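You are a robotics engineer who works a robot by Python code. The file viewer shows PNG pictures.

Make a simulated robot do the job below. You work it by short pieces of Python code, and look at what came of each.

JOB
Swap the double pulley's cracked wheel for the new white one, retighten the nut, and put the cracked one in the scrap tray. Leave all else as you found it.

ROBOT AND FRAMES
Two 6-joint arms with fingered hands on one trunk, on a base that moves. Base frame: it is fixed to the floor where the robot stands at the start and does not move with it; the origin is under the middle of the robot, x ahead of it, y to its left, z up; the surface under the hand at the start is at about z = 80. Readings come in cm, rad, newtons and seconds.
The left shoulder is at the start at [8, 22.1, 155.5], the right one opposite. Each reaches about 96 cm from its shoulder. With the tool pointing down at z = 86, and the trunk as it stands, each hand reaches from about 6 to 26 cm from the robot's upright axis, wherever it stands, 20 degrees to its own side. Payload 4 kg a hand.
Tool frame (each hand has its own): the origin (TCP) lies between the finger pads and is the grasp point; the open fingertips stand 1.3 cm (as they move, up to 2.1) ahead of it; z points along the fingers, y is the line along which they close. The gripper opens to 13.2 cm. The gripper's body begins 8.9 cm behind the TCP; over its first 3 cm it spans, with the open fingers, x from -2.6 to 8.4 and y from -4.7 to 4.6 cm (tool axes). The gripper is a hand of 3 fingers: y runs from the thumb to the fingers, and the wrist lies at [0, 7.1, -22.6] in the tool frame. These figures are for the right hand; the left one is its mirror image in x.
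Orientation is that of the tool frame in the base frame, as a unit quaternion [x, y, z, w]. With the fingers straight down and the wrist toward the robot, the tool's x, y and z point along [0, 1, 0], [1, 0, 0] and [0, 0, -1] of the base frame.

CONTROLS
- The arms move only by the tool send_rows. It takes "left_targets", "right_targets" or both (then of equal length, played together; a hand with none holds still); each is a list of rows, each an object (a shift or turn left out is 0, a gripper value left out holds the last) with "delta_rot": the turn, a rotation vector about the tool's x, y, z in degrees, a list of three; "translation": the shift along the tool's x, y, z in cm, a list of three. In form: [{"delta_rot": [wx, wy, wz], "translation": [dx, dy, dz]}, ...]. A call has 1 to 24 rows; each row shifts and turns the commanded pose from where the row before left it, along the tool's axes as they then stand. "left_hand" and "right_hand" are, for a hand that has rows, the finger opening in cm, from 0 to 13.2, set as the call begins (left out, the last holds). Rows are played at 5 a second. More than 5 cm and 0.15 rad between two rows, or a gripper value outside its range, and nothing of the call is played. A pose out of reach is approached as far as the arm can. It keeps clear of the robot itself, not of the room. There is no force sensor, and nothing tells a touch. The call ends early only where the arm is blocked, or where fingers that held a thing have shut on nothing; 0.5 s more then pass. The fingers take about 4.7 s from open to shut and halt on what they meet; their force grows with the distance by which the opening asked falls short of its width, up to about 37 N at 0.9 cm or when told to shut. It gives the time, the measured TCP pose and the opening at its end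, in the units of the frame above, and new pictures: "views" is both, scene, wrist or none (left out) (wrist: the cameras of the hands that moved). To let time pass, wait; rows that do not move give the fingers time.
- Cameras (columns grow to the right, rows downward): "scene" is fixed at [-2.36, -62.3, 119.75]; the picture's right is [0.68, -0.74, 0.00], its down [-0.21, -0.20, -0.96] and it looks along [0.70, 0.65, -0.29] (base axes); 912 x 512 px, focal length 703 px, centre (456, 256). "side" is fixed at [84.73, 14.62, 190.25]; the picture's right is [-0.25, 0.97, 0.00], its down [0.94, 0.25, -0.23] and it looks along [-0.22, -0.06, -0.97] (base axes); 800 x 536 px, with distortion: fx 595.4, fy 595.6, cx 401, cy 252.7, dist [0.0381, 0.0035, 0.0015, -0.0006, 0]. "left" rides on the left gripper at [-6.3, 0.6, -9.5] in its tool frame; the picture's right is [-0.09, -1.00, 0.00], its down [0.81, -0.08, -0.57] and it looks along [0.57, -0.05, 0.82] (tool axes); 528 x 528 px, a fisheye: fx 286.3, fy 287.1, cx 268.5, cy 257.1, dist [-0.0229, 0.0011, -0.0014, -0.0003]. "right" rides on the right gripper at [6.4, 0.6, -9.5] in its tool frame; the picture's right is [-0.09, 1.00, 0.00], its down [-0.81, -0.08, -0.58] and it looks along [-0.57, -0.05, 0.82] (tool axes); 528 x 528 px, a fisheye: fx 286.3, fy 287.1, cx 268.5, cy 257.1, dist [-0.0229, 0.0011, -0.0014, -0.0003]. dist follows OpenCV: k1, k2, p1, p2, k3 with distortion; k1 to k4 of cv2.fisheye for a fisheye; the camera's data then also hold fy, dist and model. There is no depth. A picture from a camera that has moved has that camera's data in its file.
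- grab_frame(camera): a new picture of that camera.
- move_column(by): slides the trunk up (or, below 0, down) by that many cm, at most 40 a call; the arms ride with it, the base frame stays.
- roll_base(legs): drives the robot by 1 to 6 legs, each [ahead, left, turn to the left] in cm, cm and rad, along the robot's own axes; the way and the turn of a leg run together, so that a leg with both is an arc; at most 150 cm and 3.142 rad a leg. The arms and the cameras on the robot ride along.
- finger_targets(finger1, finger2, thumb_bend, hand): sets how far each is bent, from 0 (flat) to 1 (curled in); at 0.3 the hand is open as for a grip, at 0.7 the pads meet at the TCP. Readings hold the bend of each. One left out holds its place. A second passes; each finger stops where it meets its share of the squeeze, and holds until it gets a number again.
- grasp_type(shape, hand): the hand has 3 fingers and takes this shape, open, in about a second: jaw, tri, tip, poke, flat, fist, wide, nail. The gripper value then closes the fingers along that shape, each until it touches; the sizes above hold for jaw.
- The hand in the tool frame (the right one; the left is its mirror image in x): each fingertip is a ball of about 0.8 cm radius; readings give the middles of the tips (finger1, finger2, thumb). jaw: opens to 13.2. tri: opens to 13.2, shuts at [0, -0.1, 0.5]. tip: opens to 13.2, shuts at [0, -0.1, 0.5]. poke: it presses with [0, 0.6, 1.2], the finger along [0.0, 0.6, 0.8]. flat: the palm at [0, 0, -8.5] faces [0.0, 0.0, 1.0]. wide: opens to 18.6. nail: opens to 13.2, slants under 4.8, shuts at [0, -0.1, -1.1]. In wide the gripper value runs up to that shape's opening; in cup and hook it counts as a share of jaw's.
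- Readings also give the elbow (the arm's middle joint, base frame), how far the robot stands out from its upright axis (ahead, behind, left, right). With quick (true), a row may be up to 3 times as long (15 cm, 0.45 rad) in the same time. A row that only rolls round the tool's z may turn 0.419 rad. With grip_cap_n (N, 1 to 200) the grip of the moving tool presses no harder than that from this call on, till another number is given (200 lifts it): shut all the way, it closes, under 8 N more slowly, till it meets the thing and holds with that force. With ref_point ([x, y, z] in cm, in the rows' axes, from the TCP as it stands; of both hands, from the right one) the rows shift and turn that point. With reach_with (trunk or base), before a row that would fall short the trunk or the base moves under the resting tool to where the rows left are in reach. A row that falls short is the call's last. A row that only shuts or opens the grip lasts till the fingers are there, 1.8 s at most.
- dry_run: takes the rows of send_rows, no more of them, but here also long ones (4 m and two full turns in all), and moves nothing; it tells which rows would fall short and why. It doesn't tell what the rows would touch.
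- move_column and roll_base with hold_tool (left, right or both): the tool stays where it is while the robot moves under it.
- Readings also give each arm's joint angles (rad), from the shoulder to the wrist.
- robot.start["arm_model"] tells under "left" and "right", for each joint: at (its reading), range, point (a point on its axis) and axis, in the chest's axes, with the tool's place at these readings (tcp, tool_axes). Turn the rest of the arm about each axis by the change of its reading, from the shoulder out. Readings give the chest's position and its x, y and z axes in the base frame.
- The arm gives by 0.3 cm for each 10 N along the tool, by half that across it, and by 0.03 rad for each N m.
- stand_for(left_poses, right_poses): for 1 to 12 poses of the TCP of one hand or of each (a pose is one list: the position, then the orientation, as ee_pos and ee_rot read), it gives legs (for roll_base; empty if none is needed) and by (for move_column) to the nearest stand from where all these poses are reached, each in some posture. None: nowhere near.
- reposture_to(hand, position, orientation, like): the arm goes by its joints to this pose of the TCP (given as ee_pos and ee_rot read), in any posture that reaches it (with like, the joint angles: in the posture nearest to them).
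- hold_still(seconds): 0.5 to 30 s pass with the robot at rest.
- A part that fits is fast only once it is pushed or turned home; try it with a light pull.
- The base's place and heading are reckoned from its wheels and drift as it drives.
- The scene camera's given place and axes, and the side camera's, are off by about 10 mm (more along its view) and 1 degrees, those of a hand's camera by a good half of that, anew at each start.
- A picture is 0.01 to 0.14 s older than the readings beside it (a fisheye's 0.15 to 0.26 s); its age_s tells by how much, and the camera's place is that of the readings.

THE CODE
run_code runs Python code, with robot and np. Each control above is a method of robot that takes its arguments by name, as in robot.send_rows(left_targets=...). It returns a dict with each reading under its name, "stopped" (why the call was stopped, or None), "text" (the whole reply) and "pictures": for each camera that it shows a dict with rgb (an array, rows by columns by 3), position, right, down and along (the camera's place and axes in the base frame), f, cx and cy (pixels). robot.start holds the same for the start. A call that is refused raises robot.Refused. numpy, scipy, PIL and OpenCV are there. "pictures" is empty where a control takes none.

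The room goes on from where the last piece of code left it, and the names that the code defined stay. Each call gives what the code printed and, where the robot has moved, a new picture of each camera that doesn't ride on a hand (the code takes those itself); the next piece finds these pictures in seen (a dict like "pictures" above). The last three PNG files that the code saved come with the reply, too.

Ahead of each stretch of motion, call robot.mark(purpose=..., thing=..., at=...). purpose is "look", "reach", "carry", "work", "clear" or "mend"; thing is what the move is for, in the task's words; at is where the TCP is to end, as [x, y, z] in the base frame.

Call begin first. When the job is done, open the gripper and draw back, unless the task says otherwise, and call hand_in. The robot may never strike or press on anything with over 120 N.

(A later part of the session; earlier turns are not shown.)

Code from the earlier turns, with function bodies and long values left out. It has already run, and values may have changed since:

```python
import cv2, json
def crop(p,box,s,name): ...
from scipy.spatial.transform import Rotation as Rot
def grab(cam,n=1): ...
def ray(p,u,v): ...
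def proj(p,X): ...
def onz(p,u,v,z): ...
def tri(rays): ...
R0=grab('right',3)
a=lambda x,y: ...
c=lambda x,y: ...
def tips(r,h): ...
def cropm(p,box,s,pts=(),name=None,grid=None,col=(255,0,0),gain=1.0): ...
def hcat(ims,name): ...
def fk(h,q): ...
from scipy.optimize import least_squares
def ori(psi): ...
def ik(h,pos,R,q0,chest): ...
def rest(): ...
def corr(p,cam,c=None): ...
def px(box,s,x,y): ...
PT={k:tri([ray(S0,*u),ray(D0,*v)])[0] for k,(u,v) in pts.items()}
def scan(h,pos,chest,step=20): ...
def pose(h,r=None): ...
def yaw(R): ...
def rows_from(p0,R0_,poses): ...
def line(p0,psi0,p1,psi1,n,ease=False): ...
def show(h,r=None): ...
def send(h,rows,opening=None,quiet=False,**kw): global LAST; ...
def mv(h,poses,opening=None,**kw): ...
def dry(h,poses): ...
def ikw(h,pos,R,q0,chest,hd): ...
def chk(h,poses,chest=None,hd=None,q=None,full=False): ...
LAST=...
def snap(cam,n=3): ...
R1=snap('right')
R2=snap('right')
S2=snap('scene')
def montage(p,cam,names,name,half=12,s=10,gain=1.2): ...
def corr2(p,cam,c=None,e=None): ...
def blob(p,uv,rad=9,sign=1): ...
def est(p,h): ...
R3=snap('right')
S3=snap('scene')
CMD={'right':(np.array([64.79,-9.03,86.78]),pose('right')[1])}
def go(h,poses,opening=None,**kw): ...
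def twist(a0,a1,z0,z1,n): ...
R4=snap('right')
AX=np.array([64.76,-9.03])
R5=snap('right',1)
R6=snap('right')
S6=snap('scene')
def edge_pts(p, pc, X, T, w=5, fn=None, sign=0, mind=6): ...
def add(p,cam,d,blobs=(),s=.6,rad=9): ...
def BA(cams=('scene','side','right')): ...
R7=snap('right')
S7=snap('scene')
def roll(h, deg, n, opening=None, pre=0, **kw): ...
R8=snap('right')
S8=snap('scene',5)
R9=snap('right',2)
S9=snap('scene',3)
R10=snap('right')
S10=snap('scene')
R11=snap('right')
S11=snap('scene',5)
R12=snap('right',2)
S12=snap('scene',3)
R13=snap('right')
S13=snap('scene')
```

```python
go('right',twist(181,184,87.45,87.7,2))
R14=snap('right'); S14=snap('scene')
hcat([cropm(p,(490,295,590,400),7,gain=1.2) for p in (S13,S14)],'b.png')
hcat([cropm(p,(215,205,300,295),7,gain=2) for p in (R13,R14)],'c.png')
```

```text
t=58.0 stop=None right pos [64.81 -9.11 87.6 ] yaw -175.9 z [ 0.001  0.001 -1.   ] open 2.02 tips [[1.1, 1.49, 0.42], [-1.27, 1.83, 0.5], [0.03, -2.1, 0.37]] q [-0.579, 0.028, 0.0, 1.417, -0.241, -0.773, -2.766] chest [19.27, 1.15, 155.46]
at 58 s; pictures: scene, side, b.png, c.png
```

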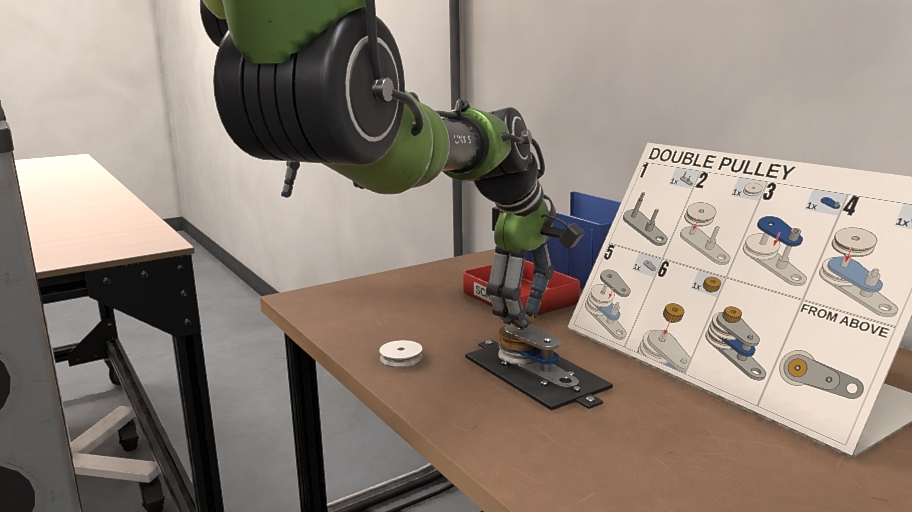

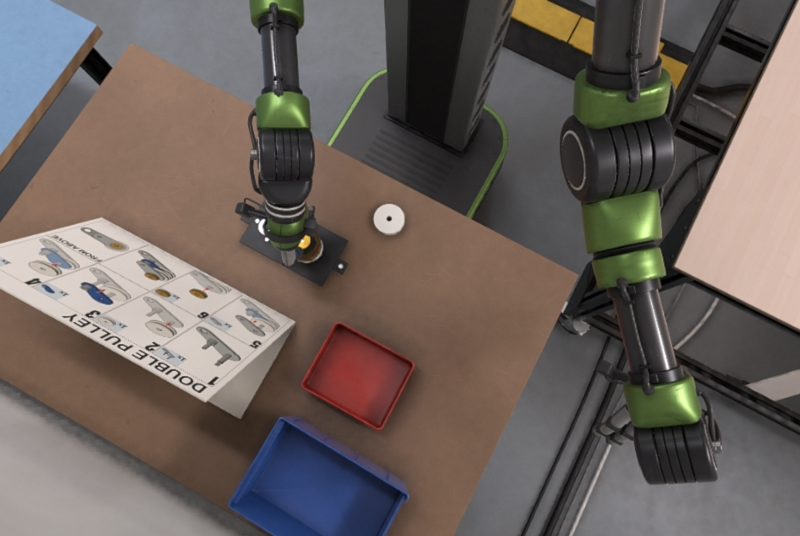

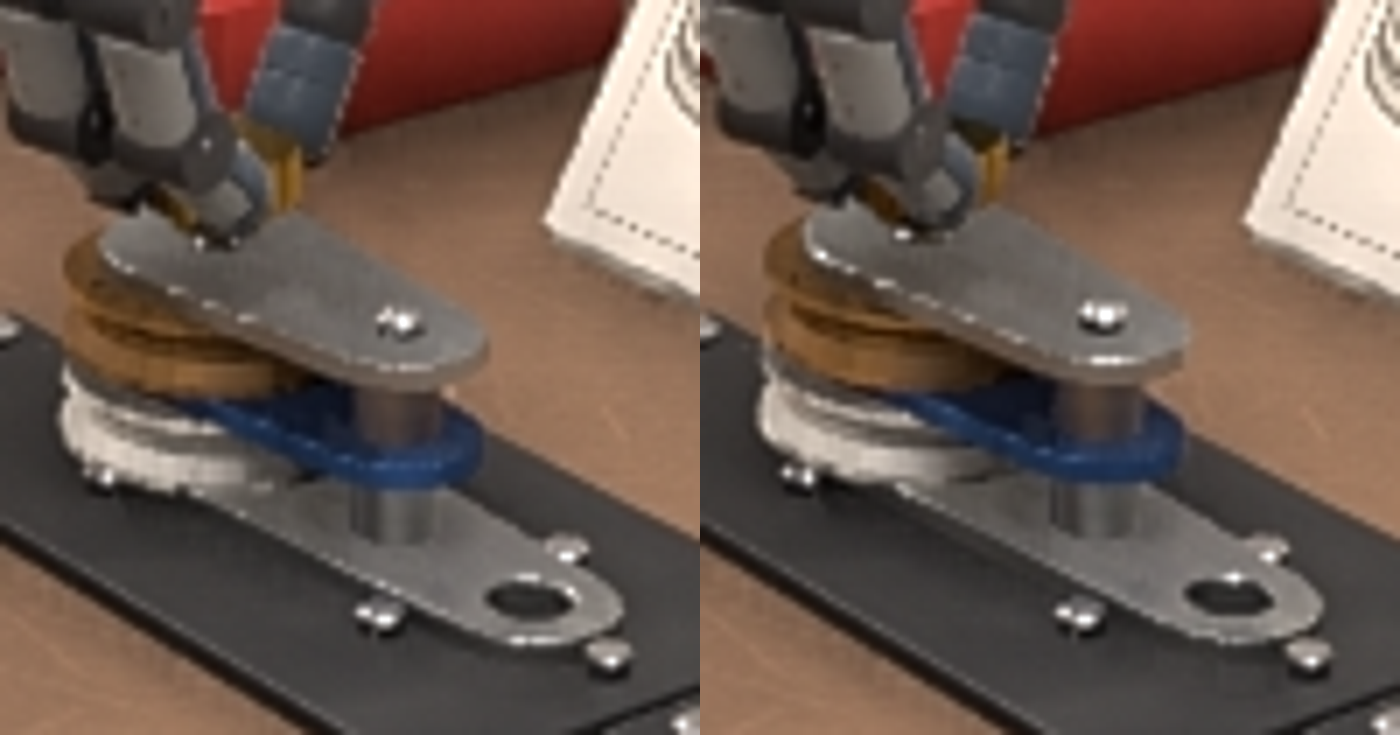

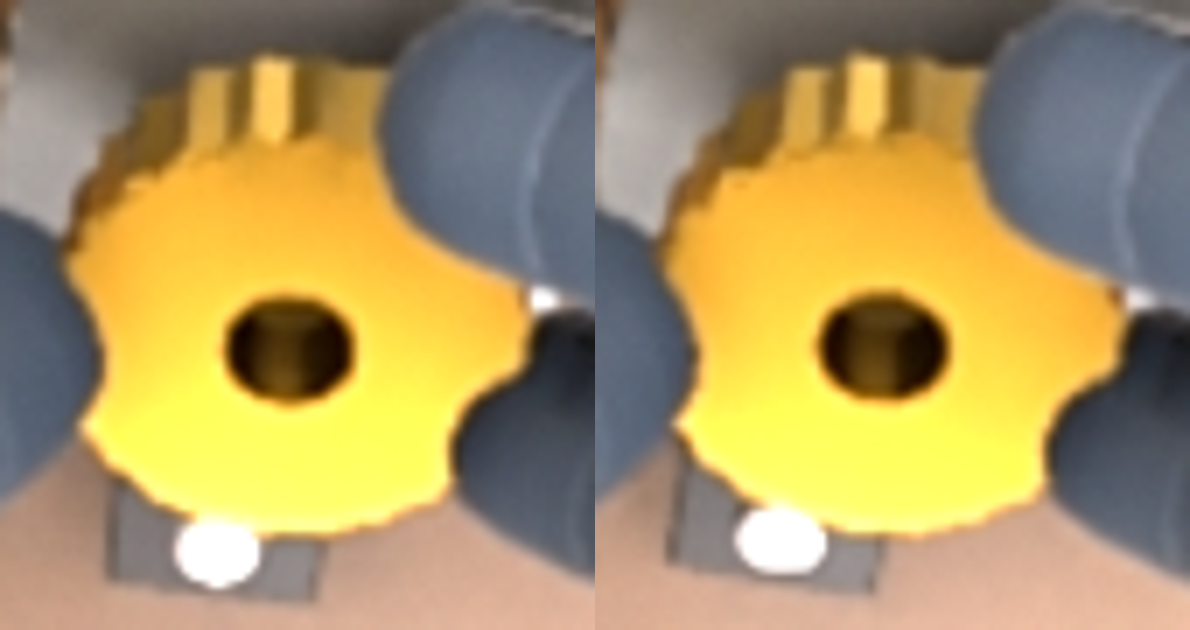

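```python
def nut_edge(S,cols=(517,519)):
    g=S['rgb'][298:322,cols[0]:cols[1]].mean(1); r=g[:,1]/g[:,0]
    k=int(np.argmax(r>.6)); lo,hi=np.median(g[k-4:k-2,1]),g[k+1,1]
    return 298+k+1-np.clip((g[k-2:k+1,1]-lo)/(hi-lo),0,1).sum()
def shift(A,B,box):
    a=A['rgb'][box[1]:box[3],box[0]:box[2]].mean(2).astype(np.float32); b=B['rgb'][box[1]:box[3],box[0]:box[2]].mean(2).astype(np.float32)
    w=np.eye(2,3,dtype=np.float32); cc,w=cv2.findTransformECC(a,b,w,cv2.MOTION_TRANSLATION,(3,60,1e-5),None,1); return w[:,2],round(cc,2)
print([round(nut_edge(S),2) for S in (S2,S8,S11)],[shift(S6,S,(496,336,560,368)) for S in (S7,S10,S13,S14)])
def rewind(z):
    a=yaw(CMD['right'][1])%360
    pre=twist(a,a,z,z,1); deg=-150-a; n=18
    w=np.ones(n); w[0]=w[-1]=.55; w*=deg/w.sum()
    send('right',rows_from(*CMD['right'],pre),quiet=True)
    send('right',[{}]+[{'delta_rot':[0,0,float(-x)]} for x in w],4.0)
    CMD['right']=(pre[0][0],ori(-150))
def unscrew(z):
    send('right',[{}],opening=0,grip_cap_n=12,quiet=True)
    go('right',twist(-150,18,z,z+.07,20),quiet=True)
    if not LAST['stopped']: go('right',twist(18,168,z+.07,z+.15,18)+twist(168,184,z+.15,z+.58,3))
rewind(87.2)
S15=snap('scene',4); R15=snap('right',2); e=nut_edge(S15); print('edge',e,shift(S11,S15,(496,336,560,368)))
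unscrew(87.2)
R16=snap('right'); S16=snap('scene'); print(shift(S13,S16,(496,336,560,368)))
hcat([cropm(p,(490,295,570,395),6,gain=1.2) for p in (S13,S15,S16)],'b.png')
hcat([cropm(p,(215,205,300,295),7,gain=2) for p in (R15,R16)],'c.png')
```

```text
[np.float32(313.86), np.float32(313.06), np.float32(312.13)] [(array([-0.134, -0.543], dtype=float32), 0.95), (array([-0.145, -1.341], dtype=float32), 0.9), (array([-0.537, -0.314], dtype=float32), 0.94), (array([-0.431, -1.297], dtype=float32), 0.91)]
t=64.0 stop=None right pos [64.74 -9.25 87.13] yaw -149.6 z [ 0.003  0.01  -1.   ] open 4.0 tips [[1.23, 2.67, 0.48], [-1.17, 2.81, 0.63], [-0.02, -2.88, 0.36]] q [-0.49, 0.031, 0.0, 1.401, 0.276, -0.764, 2.724] chest [19.26, 1.17, 155.46]
edge 311.2751 (array([ 0.142, -0.041], dtype=float32), 0.98)
t=75.1 stop=None right pos [64.75 -9.27 87.24] yaw -175.7 z [-0.002  0.004 -1.   ] open 2.0 tips [[1.12, 1.54, 0.47], [-1.24, 1.58, 0.51], [-0.03, -2.07, 0.4]] q [-0.576, 0.028, 0.0, 1.417, -0.234, -0.775, -2.773] chest [19.21, 1.2, 155.6]
(array([ 0.855, -0.625], dtype=float32), 0.93)
at 75 s; pictures: scene, side, b.png, c.png
```

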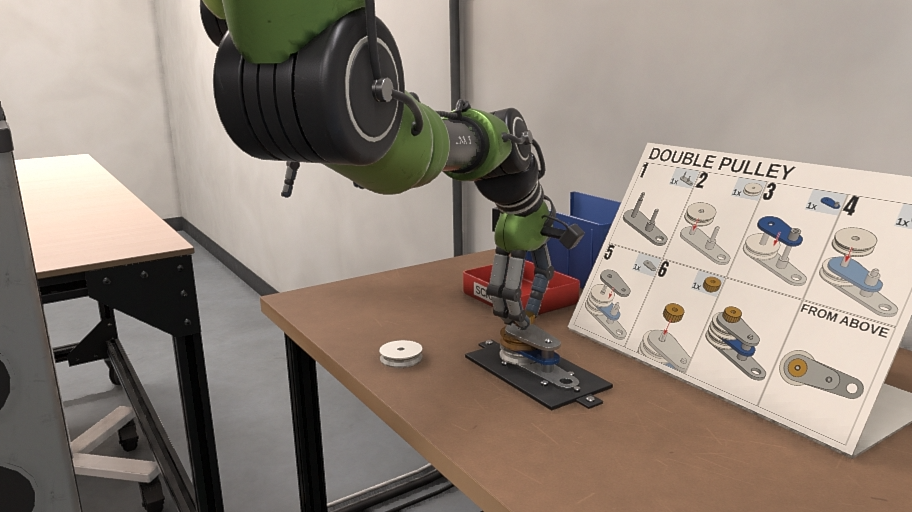

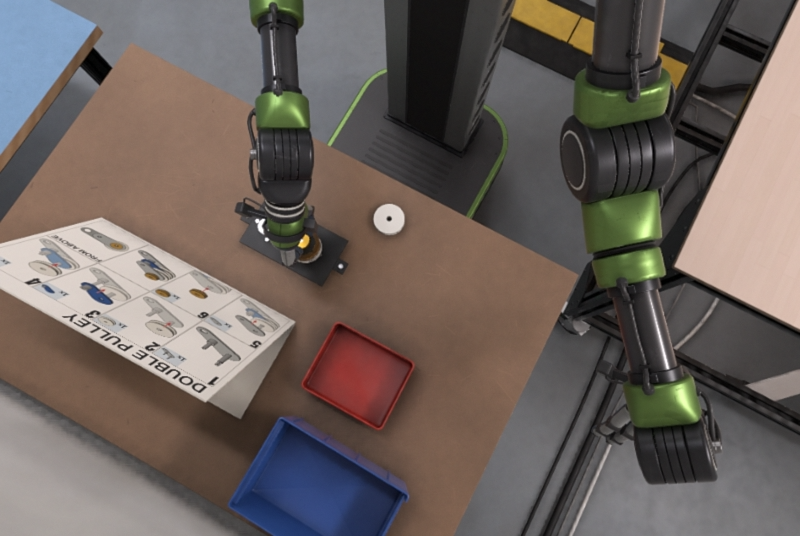

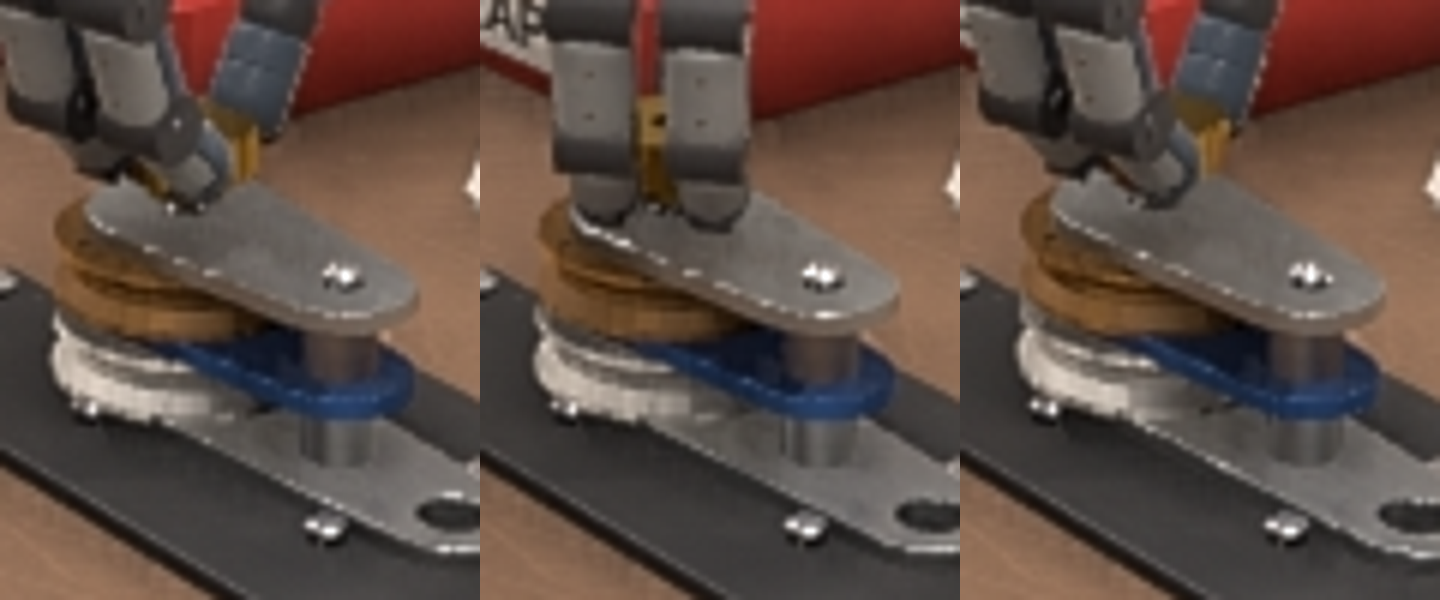

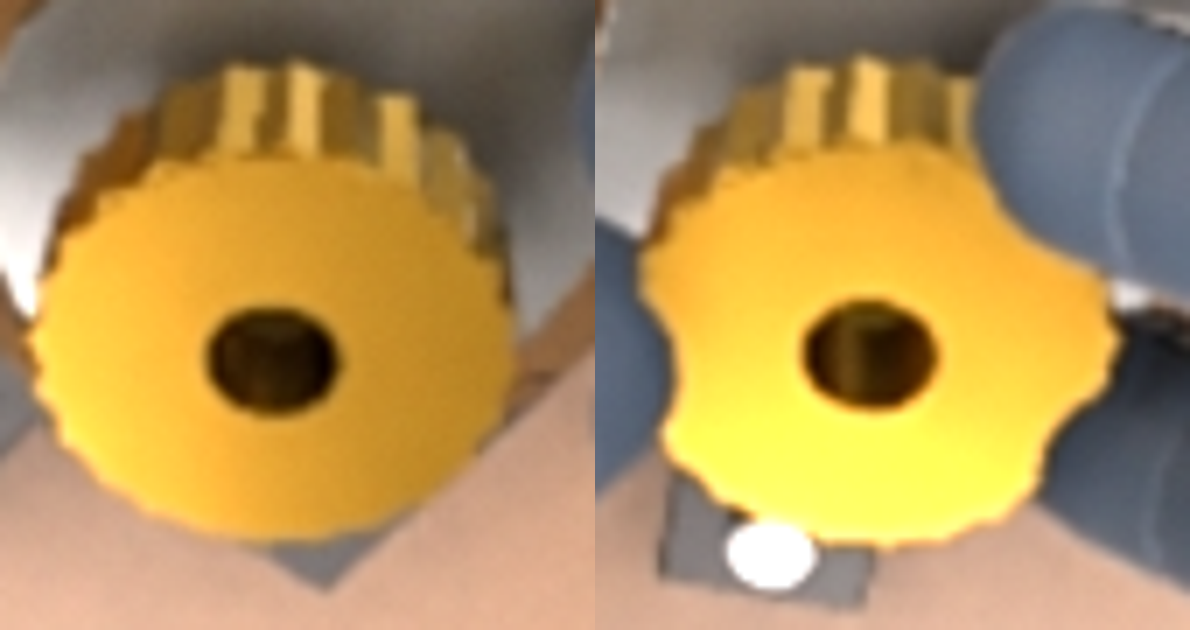

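```python
def circ(c,r,n=40,a0=0,a1=360,R=None):
    a=np.radians(np.linspace(a0,a1,n,endpoint=False)); f=lambda a:np.c_[r*np.cos(a),r*np.sin(a),0*a]
    A,B=f(a),f(a+.01)
    if R is not None: A,B=R.apply(A),R.apply(B)
    return A+c,B+c
def isbrown(c): return (c[:,0]>1.22*c[:,2])&(c[:,0]<1.95*c[:,2])&(c[:,0]>40)
def isdark(c): return (np.abs(c[:,0]-c[:,2])<.13*c.mean(1)+3)&(c.mean(1)<115)
def feats(p,pc,w):
    F=[]; cen=np.mean([PT[k] for k in('c1','c2','c3','c4')],0)
    for a,b in(('c1','c2'),('c2','c4'),('c4','c3'),('c3','c1')):
        A,B=PT[a],PT[b]; L=np.linalg.norm(B-A); t=np.linspace(.03,.97,int(L*2.5))
        if L<12: t=t[np.abs(t-.5)>.17]
        X=A+(B-A)*t[:,None]; out=(A+B)/2-cen; out/=np.linalg.norm(out); s=.6
        if (pc['position']-A)@out>0: X=X-[0,0,.6]; s=1.2
        f,nr,ok,c0,c1=edge_pts(p,pc,X,X+(B-A)*.001,w,fn=lambda i:i[...,0])
        ok&=(isbrown(c0)&isdark(c1))|(isbrown(c1)&isdark(c0))
        F+= [(X[i],f[i],nr[i],s) for i in np.where(ok)[0]]
    for k,r in(('nA',.39),('nB',.39),('nC',.39),('boltL',.49),('boltR',.49)):
        X,T=circ(PT[k],r,14); f,nr,ok,c0,c1=edge_pts(p,pc,X,T,min(w,4))
        cc=proj(pc,PT[k])[0]
        if ((proj(pc,X)-cc)*nr).sum()<0: c0,c1=c1,c0
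        ok&=isdark(c1)&(c0.mean(1)>c1.mean(1)+35)
        if ok.sum()>=9: F+=[(X[i],f[i],nr[i],.7) for i in np.where(ok)[0]]
    return [np.array(x) for x in zip(*F)]
def locate(p,cam,name=None,sig=np.array([.25,.25,.25,.004,.004,.015]),ws=(9,5,3)):
    e=np.zeros(6)
    for w in ws:
        X,f,nr,s=feats(p,corr2(p,cam,None,e),w)
        fun=lambda e:np.r_[((proj(corr2(p,cam,None,e),X)-f)*nr).sum(1)/s,e/sig]
        so=least_squares(fun,e,loss='cauchy' if w<9 else 'soft_l1',f_scale=1.5,x_scale=sig); e=so.x
    p['e']=e; t,R=est(p,cam); sd=np.sqrt(np.diag(np.linalg.inv(so.jac.T@so.jac)))
    print('fix',t,'yaw %.2f'%yaw(R),'z',R.apply([0,0,1])[:2],'e',e,'n',len(X),'med %.2f'%np.median(np.abs(so.fun[:-6]*s)),'sd',sd[:3])
    if name: cropm(p,(0,0,528,528),2,f,name)
    return t,R
def fkw(h,r):
    t,Rm,_=fk(h,np.array(r[h+'_joint angles'])); A=np.array([[0.9697,-0.2443,-0.0023],[0.2443,0.9697,-0.0015],[0.0026,0.0009,1.0]]).T
    return A@t+[19.2,1.2,155.5]
for i,p in enumerate((R1,R2,R3,R4,R5,R6,R7,R8,R9,R10,R11,R12,R13,R14,R15,R16)):
    print(i+1,'fk',fkw('right',p['r']),end=' '); locate(p,'right','a.png' if i==15 else 'b.png' if i==14 else None)
```

```text
1 fk [ 62.812 -12.104  93.672] fix [ 63.101 -12.096  93.403] yaw -94.63 z [ 0.005 -0.006] e [-0.019 -0.046 -0.057 -0.001 -0.001  0.005] n 156 med 0.28 sd [0.045 0.051 0.022]
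2 fk [64.426 -9.079 89.587] fix [64.727 -8.931 89.472] yaw -149.74 z [0.    0.005] e [-0.013  0.079 -0.058  0.001 -0.     0.005] n 167 med 0.24 sd [0.027 0.03  0.016]
3 fk [64.424 -9.057 86.835] fix [64.705 -9.069 86.649] yaw -149.77 z [-0.001 -0.01 ] e [-0.095 -0.029 -0.111  0.001 -0.001  0.004] n 144 med 0.20 sd [0.018 0.022 0.015]
4 fk [64.275 -9.01  86.821] fix [64.537 -8.788 86.544] yaw -70.91 z [0.004 0.003] e [ 0.007  0.132 -0.206 -0.001 -0.003 -0.019] n 101 med 0.21 sd [0.028 0.025 0.021]
5 fk [64.249 -9.174 86.899] fix [64.634 -9.205 86.519] yaw 53.83 z [-0.005  0.003] e [ 0.184 -0.075 -0.141  0.001 -0.001 -0.007] n 130 med 0.32 sd [0.023 0.023 0.024]
6 fk [64.574 -9.184 86.91 ] fix [64.808 -9.056 86.409] yaw 178.96 z [-0.003  0.002] e [-0.002 -0.016 -0.281  0.    -0.001 -0.021] n 118 med 0.13 sd [0.028 0.019 0.022]
7 fk [64.518 -9.158 87.118] fix [64.763 -8.923 86.707] yaw -177.19 z [-0.003  0.002] e [-0.017  0.087 -0.293 -0.004 -0.    -0.008] n 116 med 0.14 sd [0.027 0.023 0.024]
8 fk [64.527 -9.095 87.106] fix [64.714 -9.109 87.012] yaw -148.84 z [0.001 0.009] e [-0.046  0.011 -0.008  0.001 -0.     0.016] n 139 med 0.17 sd [0.019 0.024 0.017]
9 fk [64.247 -9.201 87.284] fix [64.648 -9.242 86.815] yaw 14.35 z [-0.002  0.   ] e [ 0.128 -0.212 -0.195 -0.009 -0.001 -0.016] n 109 med 0.16 sd [0.027 0.026 0.021]
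10 fk [64.525 -9.157 87.498] fix [64.836 -9.026 87.088] yaw -178.35 z [0.002 0.   ] e [ 0.056  0.074 -0.232 -0.006  0.    -0.014] n 119 med 0.12 sd [0.028 0.027 0.026]
11 fk [64.498 -9.204 87.233] fix [64.905 -8.83  86.985] yaw -148.70 z [0.006 0.006] e [ 0.045  0.09  -0.145  0.001 -0.003  0.018] n 141 med 0.20 sd [0.021 0.024 0.018]
12 fk [64.108 -9.052 87.226] fix [64.478 -9.301 86.929] yaw 12.87 z [-0.001  0.002] e [-0.032 -0.141 -0.181 -0.005  0.002 -0.041] n 108 med 0.13 sd [0.027 0.024 0.02 ]
13 fk [64.436 -9.121 87.385] fix [64.513 -9.101 87.048] yaw -179.45 z [-0.001 -0.001] e [-0.067 -0.041 -0.202 -0.006  0.001 -0.013] n 120 med 0.10 sd [0.028 0.027 0.026]
14 fk [64.479 -9.203 87.582] fix [64.857 -9.062 87.343] yaw -176.10 z [0.001 0.001] e [ 0.047  0.048 -0.257 -0.     0.    -0.003] n 120 med 0.14 sd [0.029 0.022 0.023]
15 fk [64.513 -9.175 87.201] fix [64.631 -9.201 87.084] yaw -148.35 z [0.004 0.01 ] e [-0.109  0.049 -0.046  0.    -0.001  0.022] n 141 med 0.18 sd [0.019 0.023 0.017]
16 fk [64.431 -9.274 87.556] fix [64.826 -9.255 87.003] yaw -175.88 z [-0.002 -0.   ] e [ 0.076  0.015 -0.237 -0.004  0.    -0.003] n 116 med 0.12 sd [0.028 0.026 0.026]
at 75 s; pictures: b.png, a.png
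```

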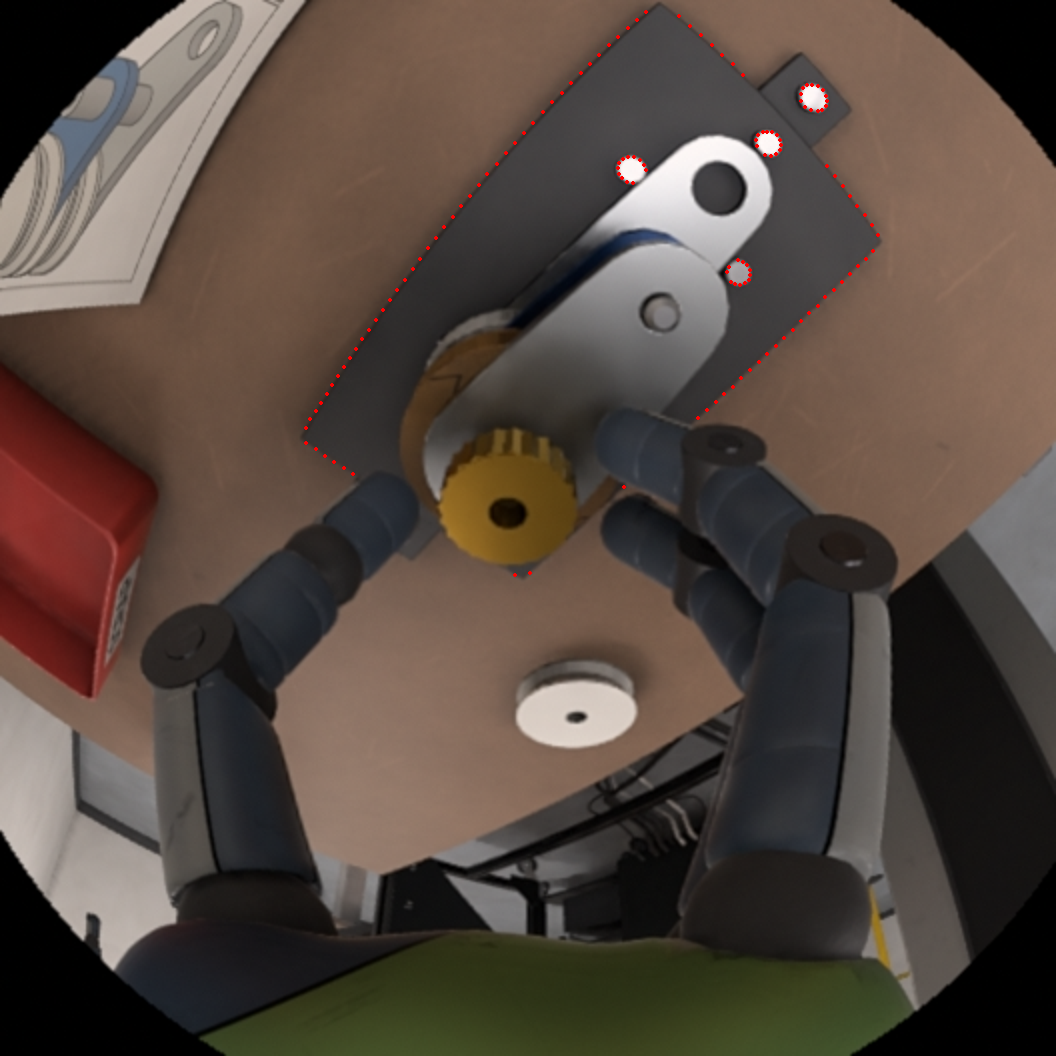

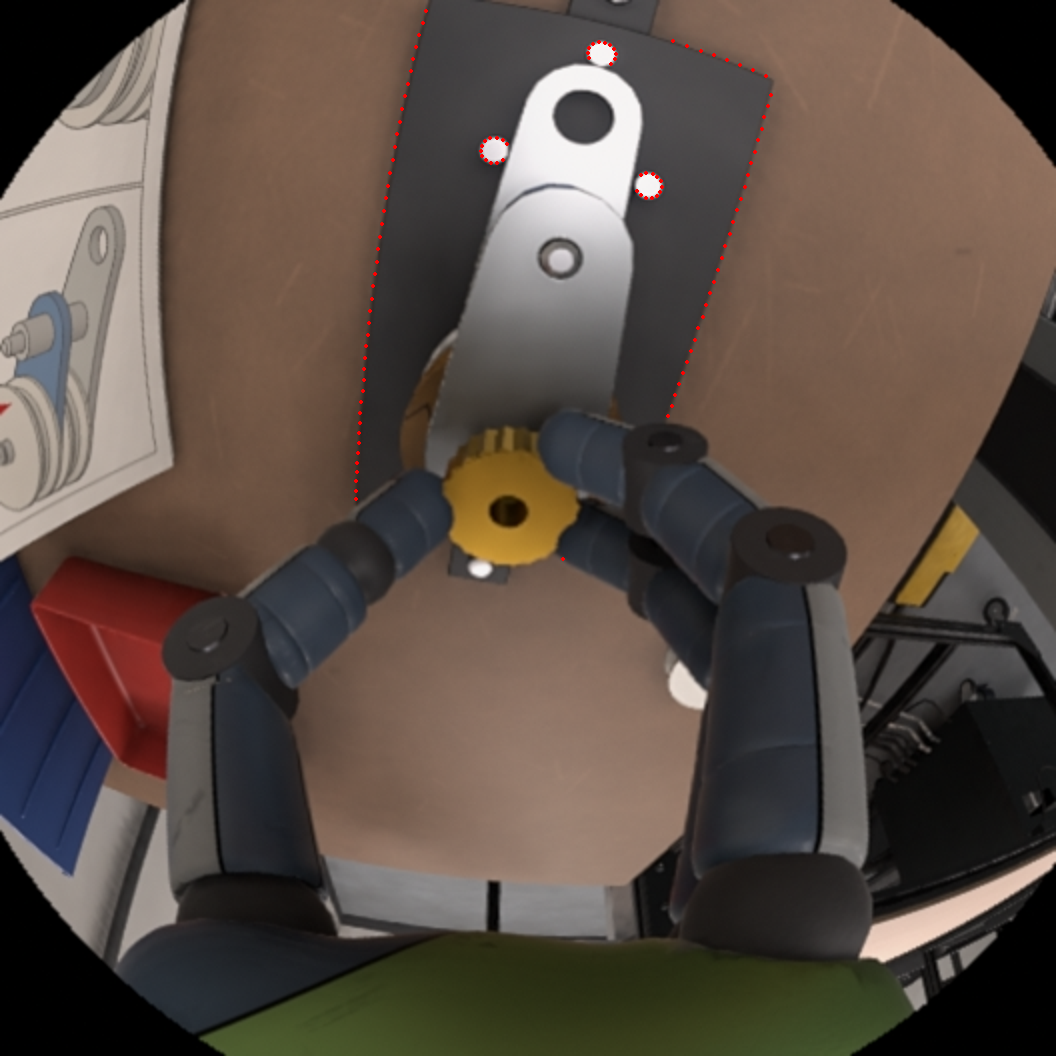

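```python
RS=(R0,R1,R2,R3,R4,R5,R6,R7,R8,R9,R10,R11,R12,R13,R14,R15,R16)
def camR(p): return Rot.from_matrix(np.array([p['right'],p['down'],p['along']]).T)
mt=np.array([pose('right',p['r'])[1].inv().apply(p['position']-pose('right',p['r'])[0]) for p in RS])
mr=Rot.concatenate([pose('right',p['r'])[1].inv()*camR(p) for p in RS])
print(mt.mean(0),mt.std(0),(mr*mr.mean().inv()).as_rotvec().std(0)); print(mr.mean().as_matrix())
MOUNT={'right':(mt.mean(0),mr.mean())}
def toolof(p,h):
    R=camR(p)*MOUNT[h][1].inv(); return p['position']-R.apply(MOUNT[h][0]),R
def est(p,h):
    t,R=toolof(p,h); e=p.get('e',np.zeros(6)); return t+e[:3],Rot.from_rotvec(e[3:])*R
for i,p in enumerate(RS[1:]):
    t,R=toolof(p,'right'); t2,R2_=est(p,'right'); print(i+1,'cam-read',t,round(yaw(R),1),R.apply([0,0,1])[:2],'fix',t2,round(yaw(R2_),1),R2_.apply([0,0,1])[:2])
```

```text
[ 6.365  0.58  -9.494] [0.093 0.097 0.102] [0.002 0.002 0.002]
[[-0.093 -0.814 -0.573]
 [ 0.996 -0.076 -0.053]
 [-0.    -0.576  0.818]]
1 cam-read [ 63.098 -11.988  93.457] -95.1 [ 0.004 -0.005] fix [ 63.078 -12.034  93.399] -94.8 [ 0.005 -0.007]
2 cam-read [64.728 -8.963 89.389] -149.9 [0.003 0.005] fix [64.715 -8.884 89.331] -149.7 [0.003 0.006]
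3 cam-read [64.72  -8.953 86.713] -149.9 [-0.002 -0.008] fix [64.625 -8.983 86.603] -149.7 [-0.001 -0.008]
4 cam-read [64.518 -9.067 86.763] -69.8 [ 0.002 -0.   ] fix [64.525 -8.935 86.557] -70.9 [ 0.005 -0.001]
5 cam-read [64.464 -9.116 86.773] 54.3 [-0.007 -0.   ] fix [64.648 -9.191 86.632] 53.9 [-0.006  0.001]
6 cam-read [64.815 -9.05  86.88 ] -179.9 [-0.004  0.003] fix [64.813 -9.066 86.599] 178.9 [-0.003  0.003]
7 cam-read [64.787 -9.117 86.96 ] -176.8 [-0.003  0.004] fix [64.77  -9.03  86.668] -177.3 [-0.003  0.   ]
8 cam-read [64.845 -9.015 86.894] -149.7 [0.003 0.008] fix [64.799 -9.003 86.887] -148.8 [0.004 0.009]
9 cam-read [64.491 -8.937 87.116] 15.4 [-0.003  0.011] fix [64.619 -9.15  86.921] 14.4 [-0.002  0.001]
10 cam-read [64.731 -9.154 87.397] -177.6 [0.004 0.008] fix [64.787 -9.08  87.165] -178.4 [0.003 0.002]
11 cam-read [64.792 -9.095 87.177] -149.7 [-0.     0.005] fix [64.836 -9.005 87.033] -148.6 [0.002 0.006]
12 cam-read [64.518 -8.895 87.109] 15.3 [-0.001  0.009] fix [64.486 -9.036 86.928] 13.0 [-0.002  0.004]
13 cam-read [64.81  -9.002 87.265] -178.7 [-0.     0.008] fix [64.743 -9.043 87.063] -179.4 [-0.001  0.001]
14 cam-read [64.732 -9.115 87.45 ] -176.0 [0.002 0.001] fix [64.779 -9.067 87.193] -176.2 [0.002 0.   ]
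15 cam-read [64.872 -9.097 87.029] -149.8 [0.002 0.01 ] fix [64.764 -9.048 86.983] -148.5 [0.002 0.01 ]
16 cam-read [64.625 -9.195 87.397] -175.8 [-0.     0.002] fix [64.701 -9.18  87.16 ] -175.9 [-0.001 -0.003]
at 75 s; pictures: none, as the robot has not moved
```

```python
AX=AX+[0,.05]
rewind(87.42)
S17=snap('scene',4); R17=snap('right',2); print('edge',nut_edge(S17),shift(S11,S17,(496,336,560,368))); locate(R17,'right')
hcat([cropm(p,(490,295,590,400),7,gain=1.2) for p in (S15,S17)],'b.png')
hcat([cropm(p,(215,205,300,295),7,gain=2) for p in (R15,R17)],'c.png')
```

```text
t=80.7 stop=None right pos [64.99 -9.1  87.27] yaw -149.7 z [ 0.005  0.009 -1.   ] open 4.01 tips [[1.19, 2.75, 0.66], [-1.23, 2.81, 0.62], [0.06, -2.82, 0.37]] q [-0.492, 0.033, 0.0, 1.401, 0.269, -0.764, 2.733] chest [19.2, 1.22, 155.6]
edge 310.79178 (array([0.539, 0.151], dtype=float32), 0.96)
fix [64.866 -8.993 87.054] yaw -148.65 z [0.005 0.008] e [-0.14   0.059 -0.188 -0.001  0.001  0.021] n 136 med 0.18 sd [0.02  0.025 0.018]
at 81 s; pictures: scene, side, b.png, c.png
```

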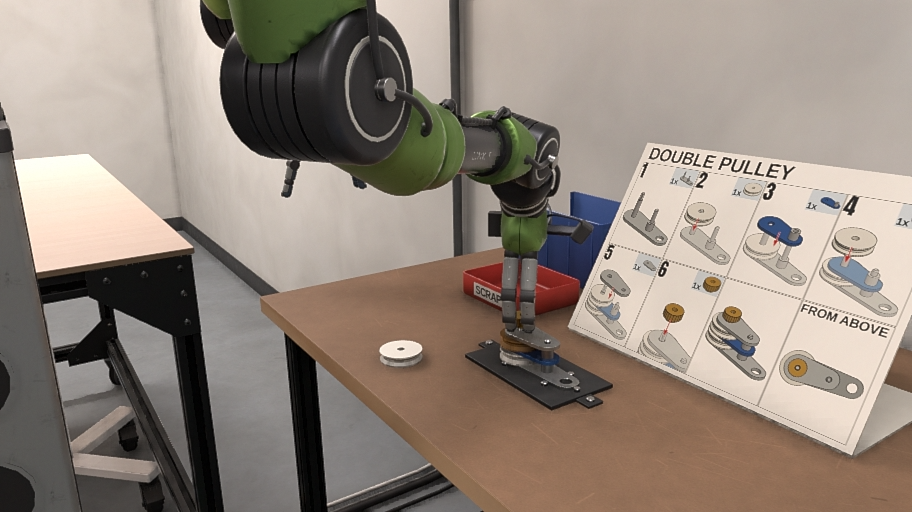

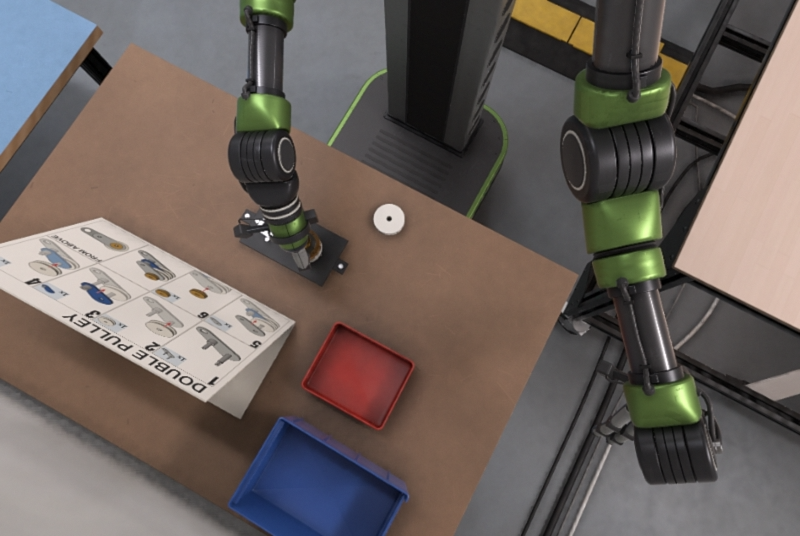

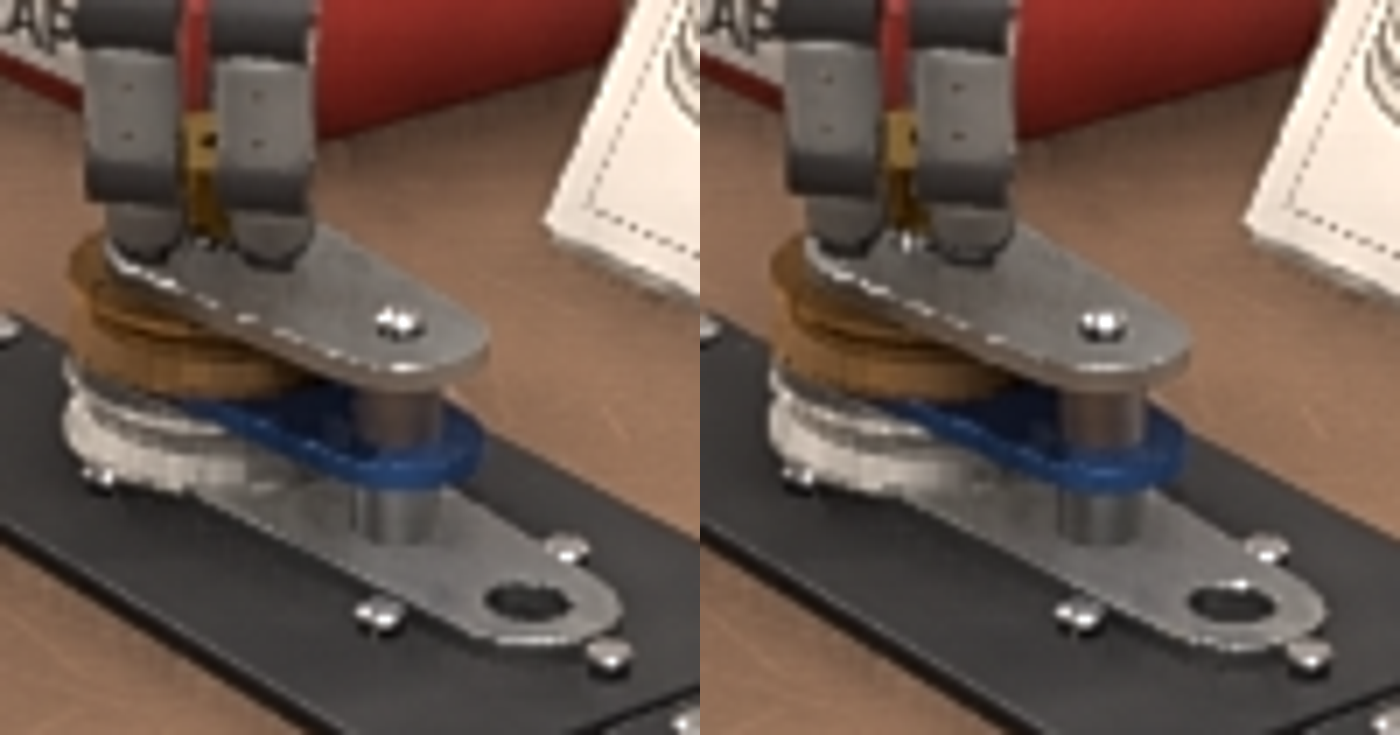

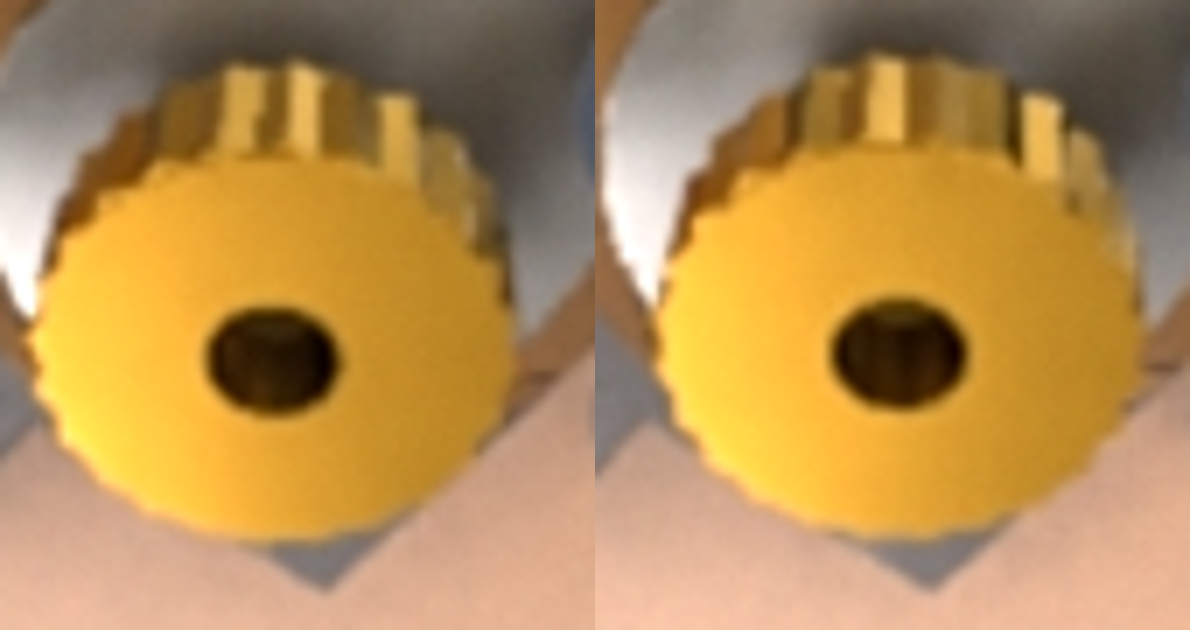

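```python
def rebase(h,p=None):
    t,R=pose(h)
    if p is not None:
        t2,R2_=toolof(p,h); t=(t+t2)/2; R=Rot.concatenate([R,R2_]).mean()
    CMD[h]=(t,R); return t
AX=np.array([64.72,-9.06])
CMD['right']=(np.array([64.87,-9.03,87.2]),pose('right')[1])
unscrew(87.22)
R18=snap('right'); S18=snap('scene'); print(shift(S17,S18,(496,336,560,368))); locate(R18,'right')
hcat([cropm(p,(490,295,570,395),6,gain=1.2) for p in (S16,S17,S18)],'b.png')
hcat([cropm(p,(215,205,300,295),7,gain=2) for p in (R16,R18)],'c.png')
```

```text
t=91.6 stop=None right pos [64.82 -9.22 87.45] yaw -175.8 z [-0.003 -0.006 -1.   ] open 2.22 tips [[1.14, 1.71, 0.48], [-1.23, 1.71, 0.47], [0.03, -2.07, 0.46]] q [-0.581, 0.031, 0.0, 1.417, -0.241, -0.784, -2.77] chest [19.11, 1.23, 155.5]
(array([-0.224,  0.121], dtype=float32), 0.97)
fix [64.807 -9.143 87.337] yaw -176.34 z [-0.004 -0.007] e [ 0.143  0.007 -0.179 -0.001 -0.    -0.008] n 118 med 0.13 sd [0.029 0.022 0.024]
at 92 s; pictures: scene, side, b.png, c.png
```

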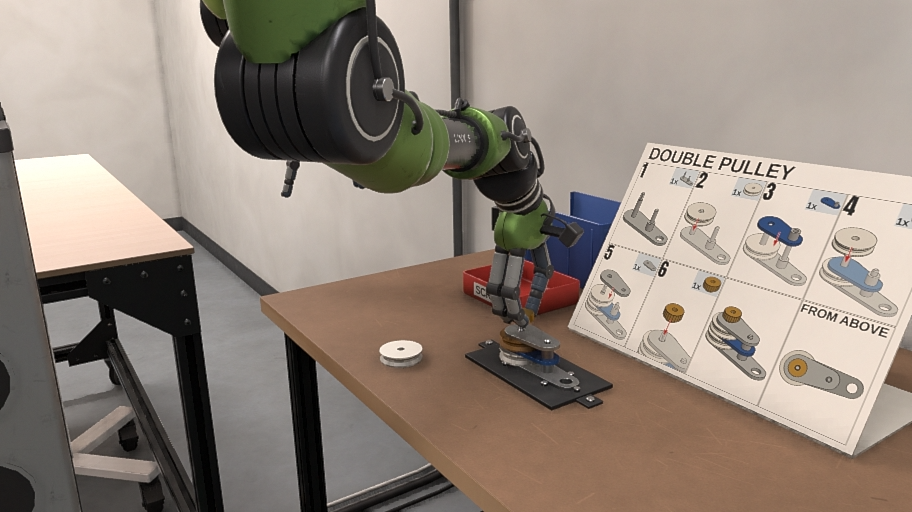

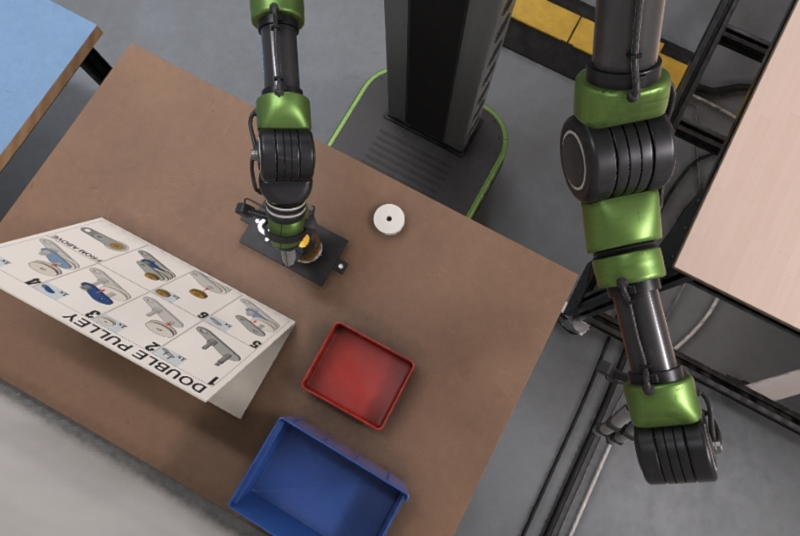

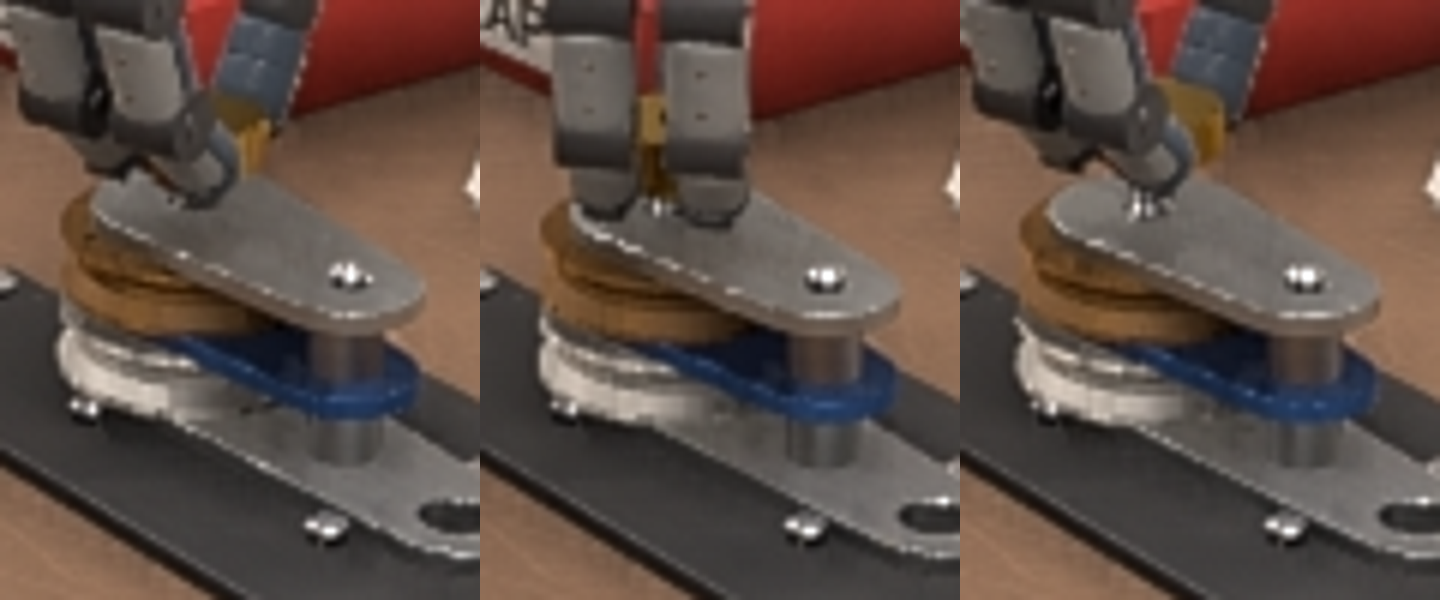

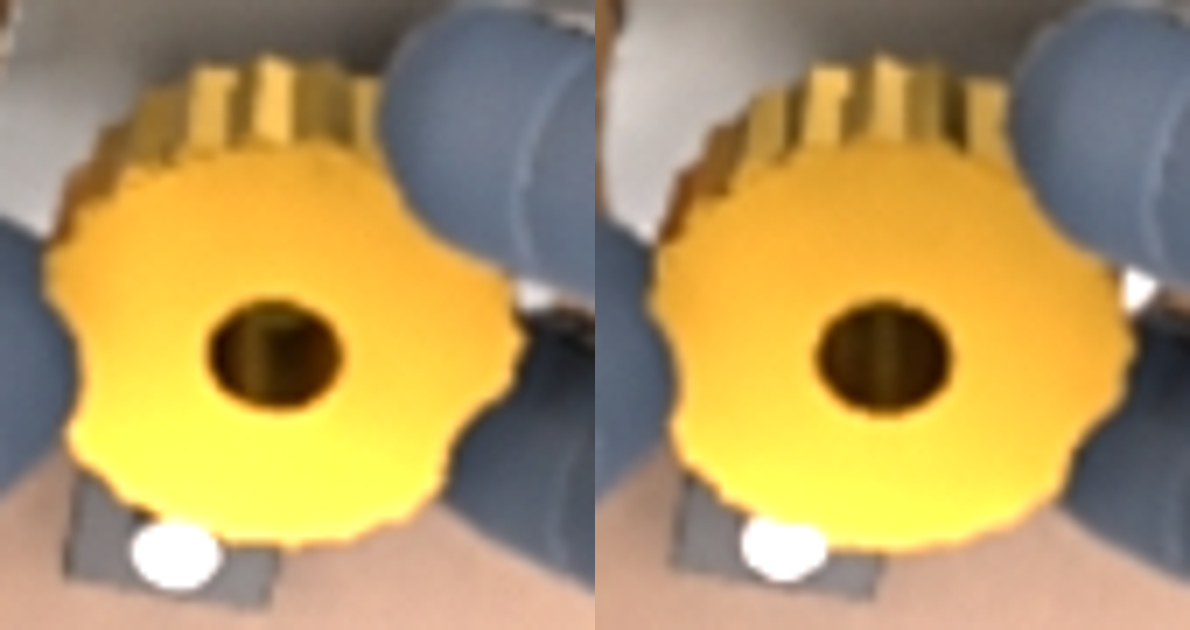

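```python
robot.mark(purpose='carry',thing='nut',at=[52.0,-12.0,81.5])
def rel(h,d,n,opening=None,**kw):
    t,R=pose(h); return send(h,[{'translation':[float(v) for v in R.inv().apply(np.array(d,float)/n)]}]*n,opening,**kw)
rel('right',[0,0.03,.45],2)
S19=snap('scene',2); sh,_=shift(S17,S19,(496,336,560,368)); print(sh)
if sh[1]>-.7:
    rel('right',[0,0,1.0],2)
R19=snap('right'); S19=snap('scene',4); print(shift(S17,S19,(496,336,560,368))); locate(R19,'right','a.png')
cropm(S19,(480,280,590,400),9,name='b.png',gain=1.2)
```

```text
t=92.4 stop=None right pos [64.86 -9.12 88.08] yaw -175.9 z [-0.003 -0.006 -1.   ] open 2.22 tips [[1.14, 1.71, 0.48], [-1.17, 1.76, 0.45], [0.03, -2.07, 0.46]] q [-0.581, 0.03, 0.0, 1.431, -0.239, -0.798, -2.772] chest [19.11, 1.22, 155.49]
[-0.223  0.099]
t=93.3 stop=None right pos [64.82 -9.17 89.13] yaw -175.9 z [-0.004 -0.004 -1.   ] open 2.17 tips [[1.14, 1.71, 0.48], [-1.21, 1.73, 0.43], [0.03, -2.07, 0.46]] q [-0.581, 0.024, 0.0, 1.47, -0.232, -0.831, -2.782] chest [19.11, 1.22, 155.49]
(array([-0.229,  0.091], dtype=float32), 0.95)
fix [64.79  -9.047 88.825] yaw -175.62 z [-0.004 -0.005] e [ 0.01   0.167 -0.162 -0.001  0.     0.006] n 125 med 0.12 sd [0.033 0.027 0.022]
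at 93 s; pictures: scene, side, a.png, b.png
```

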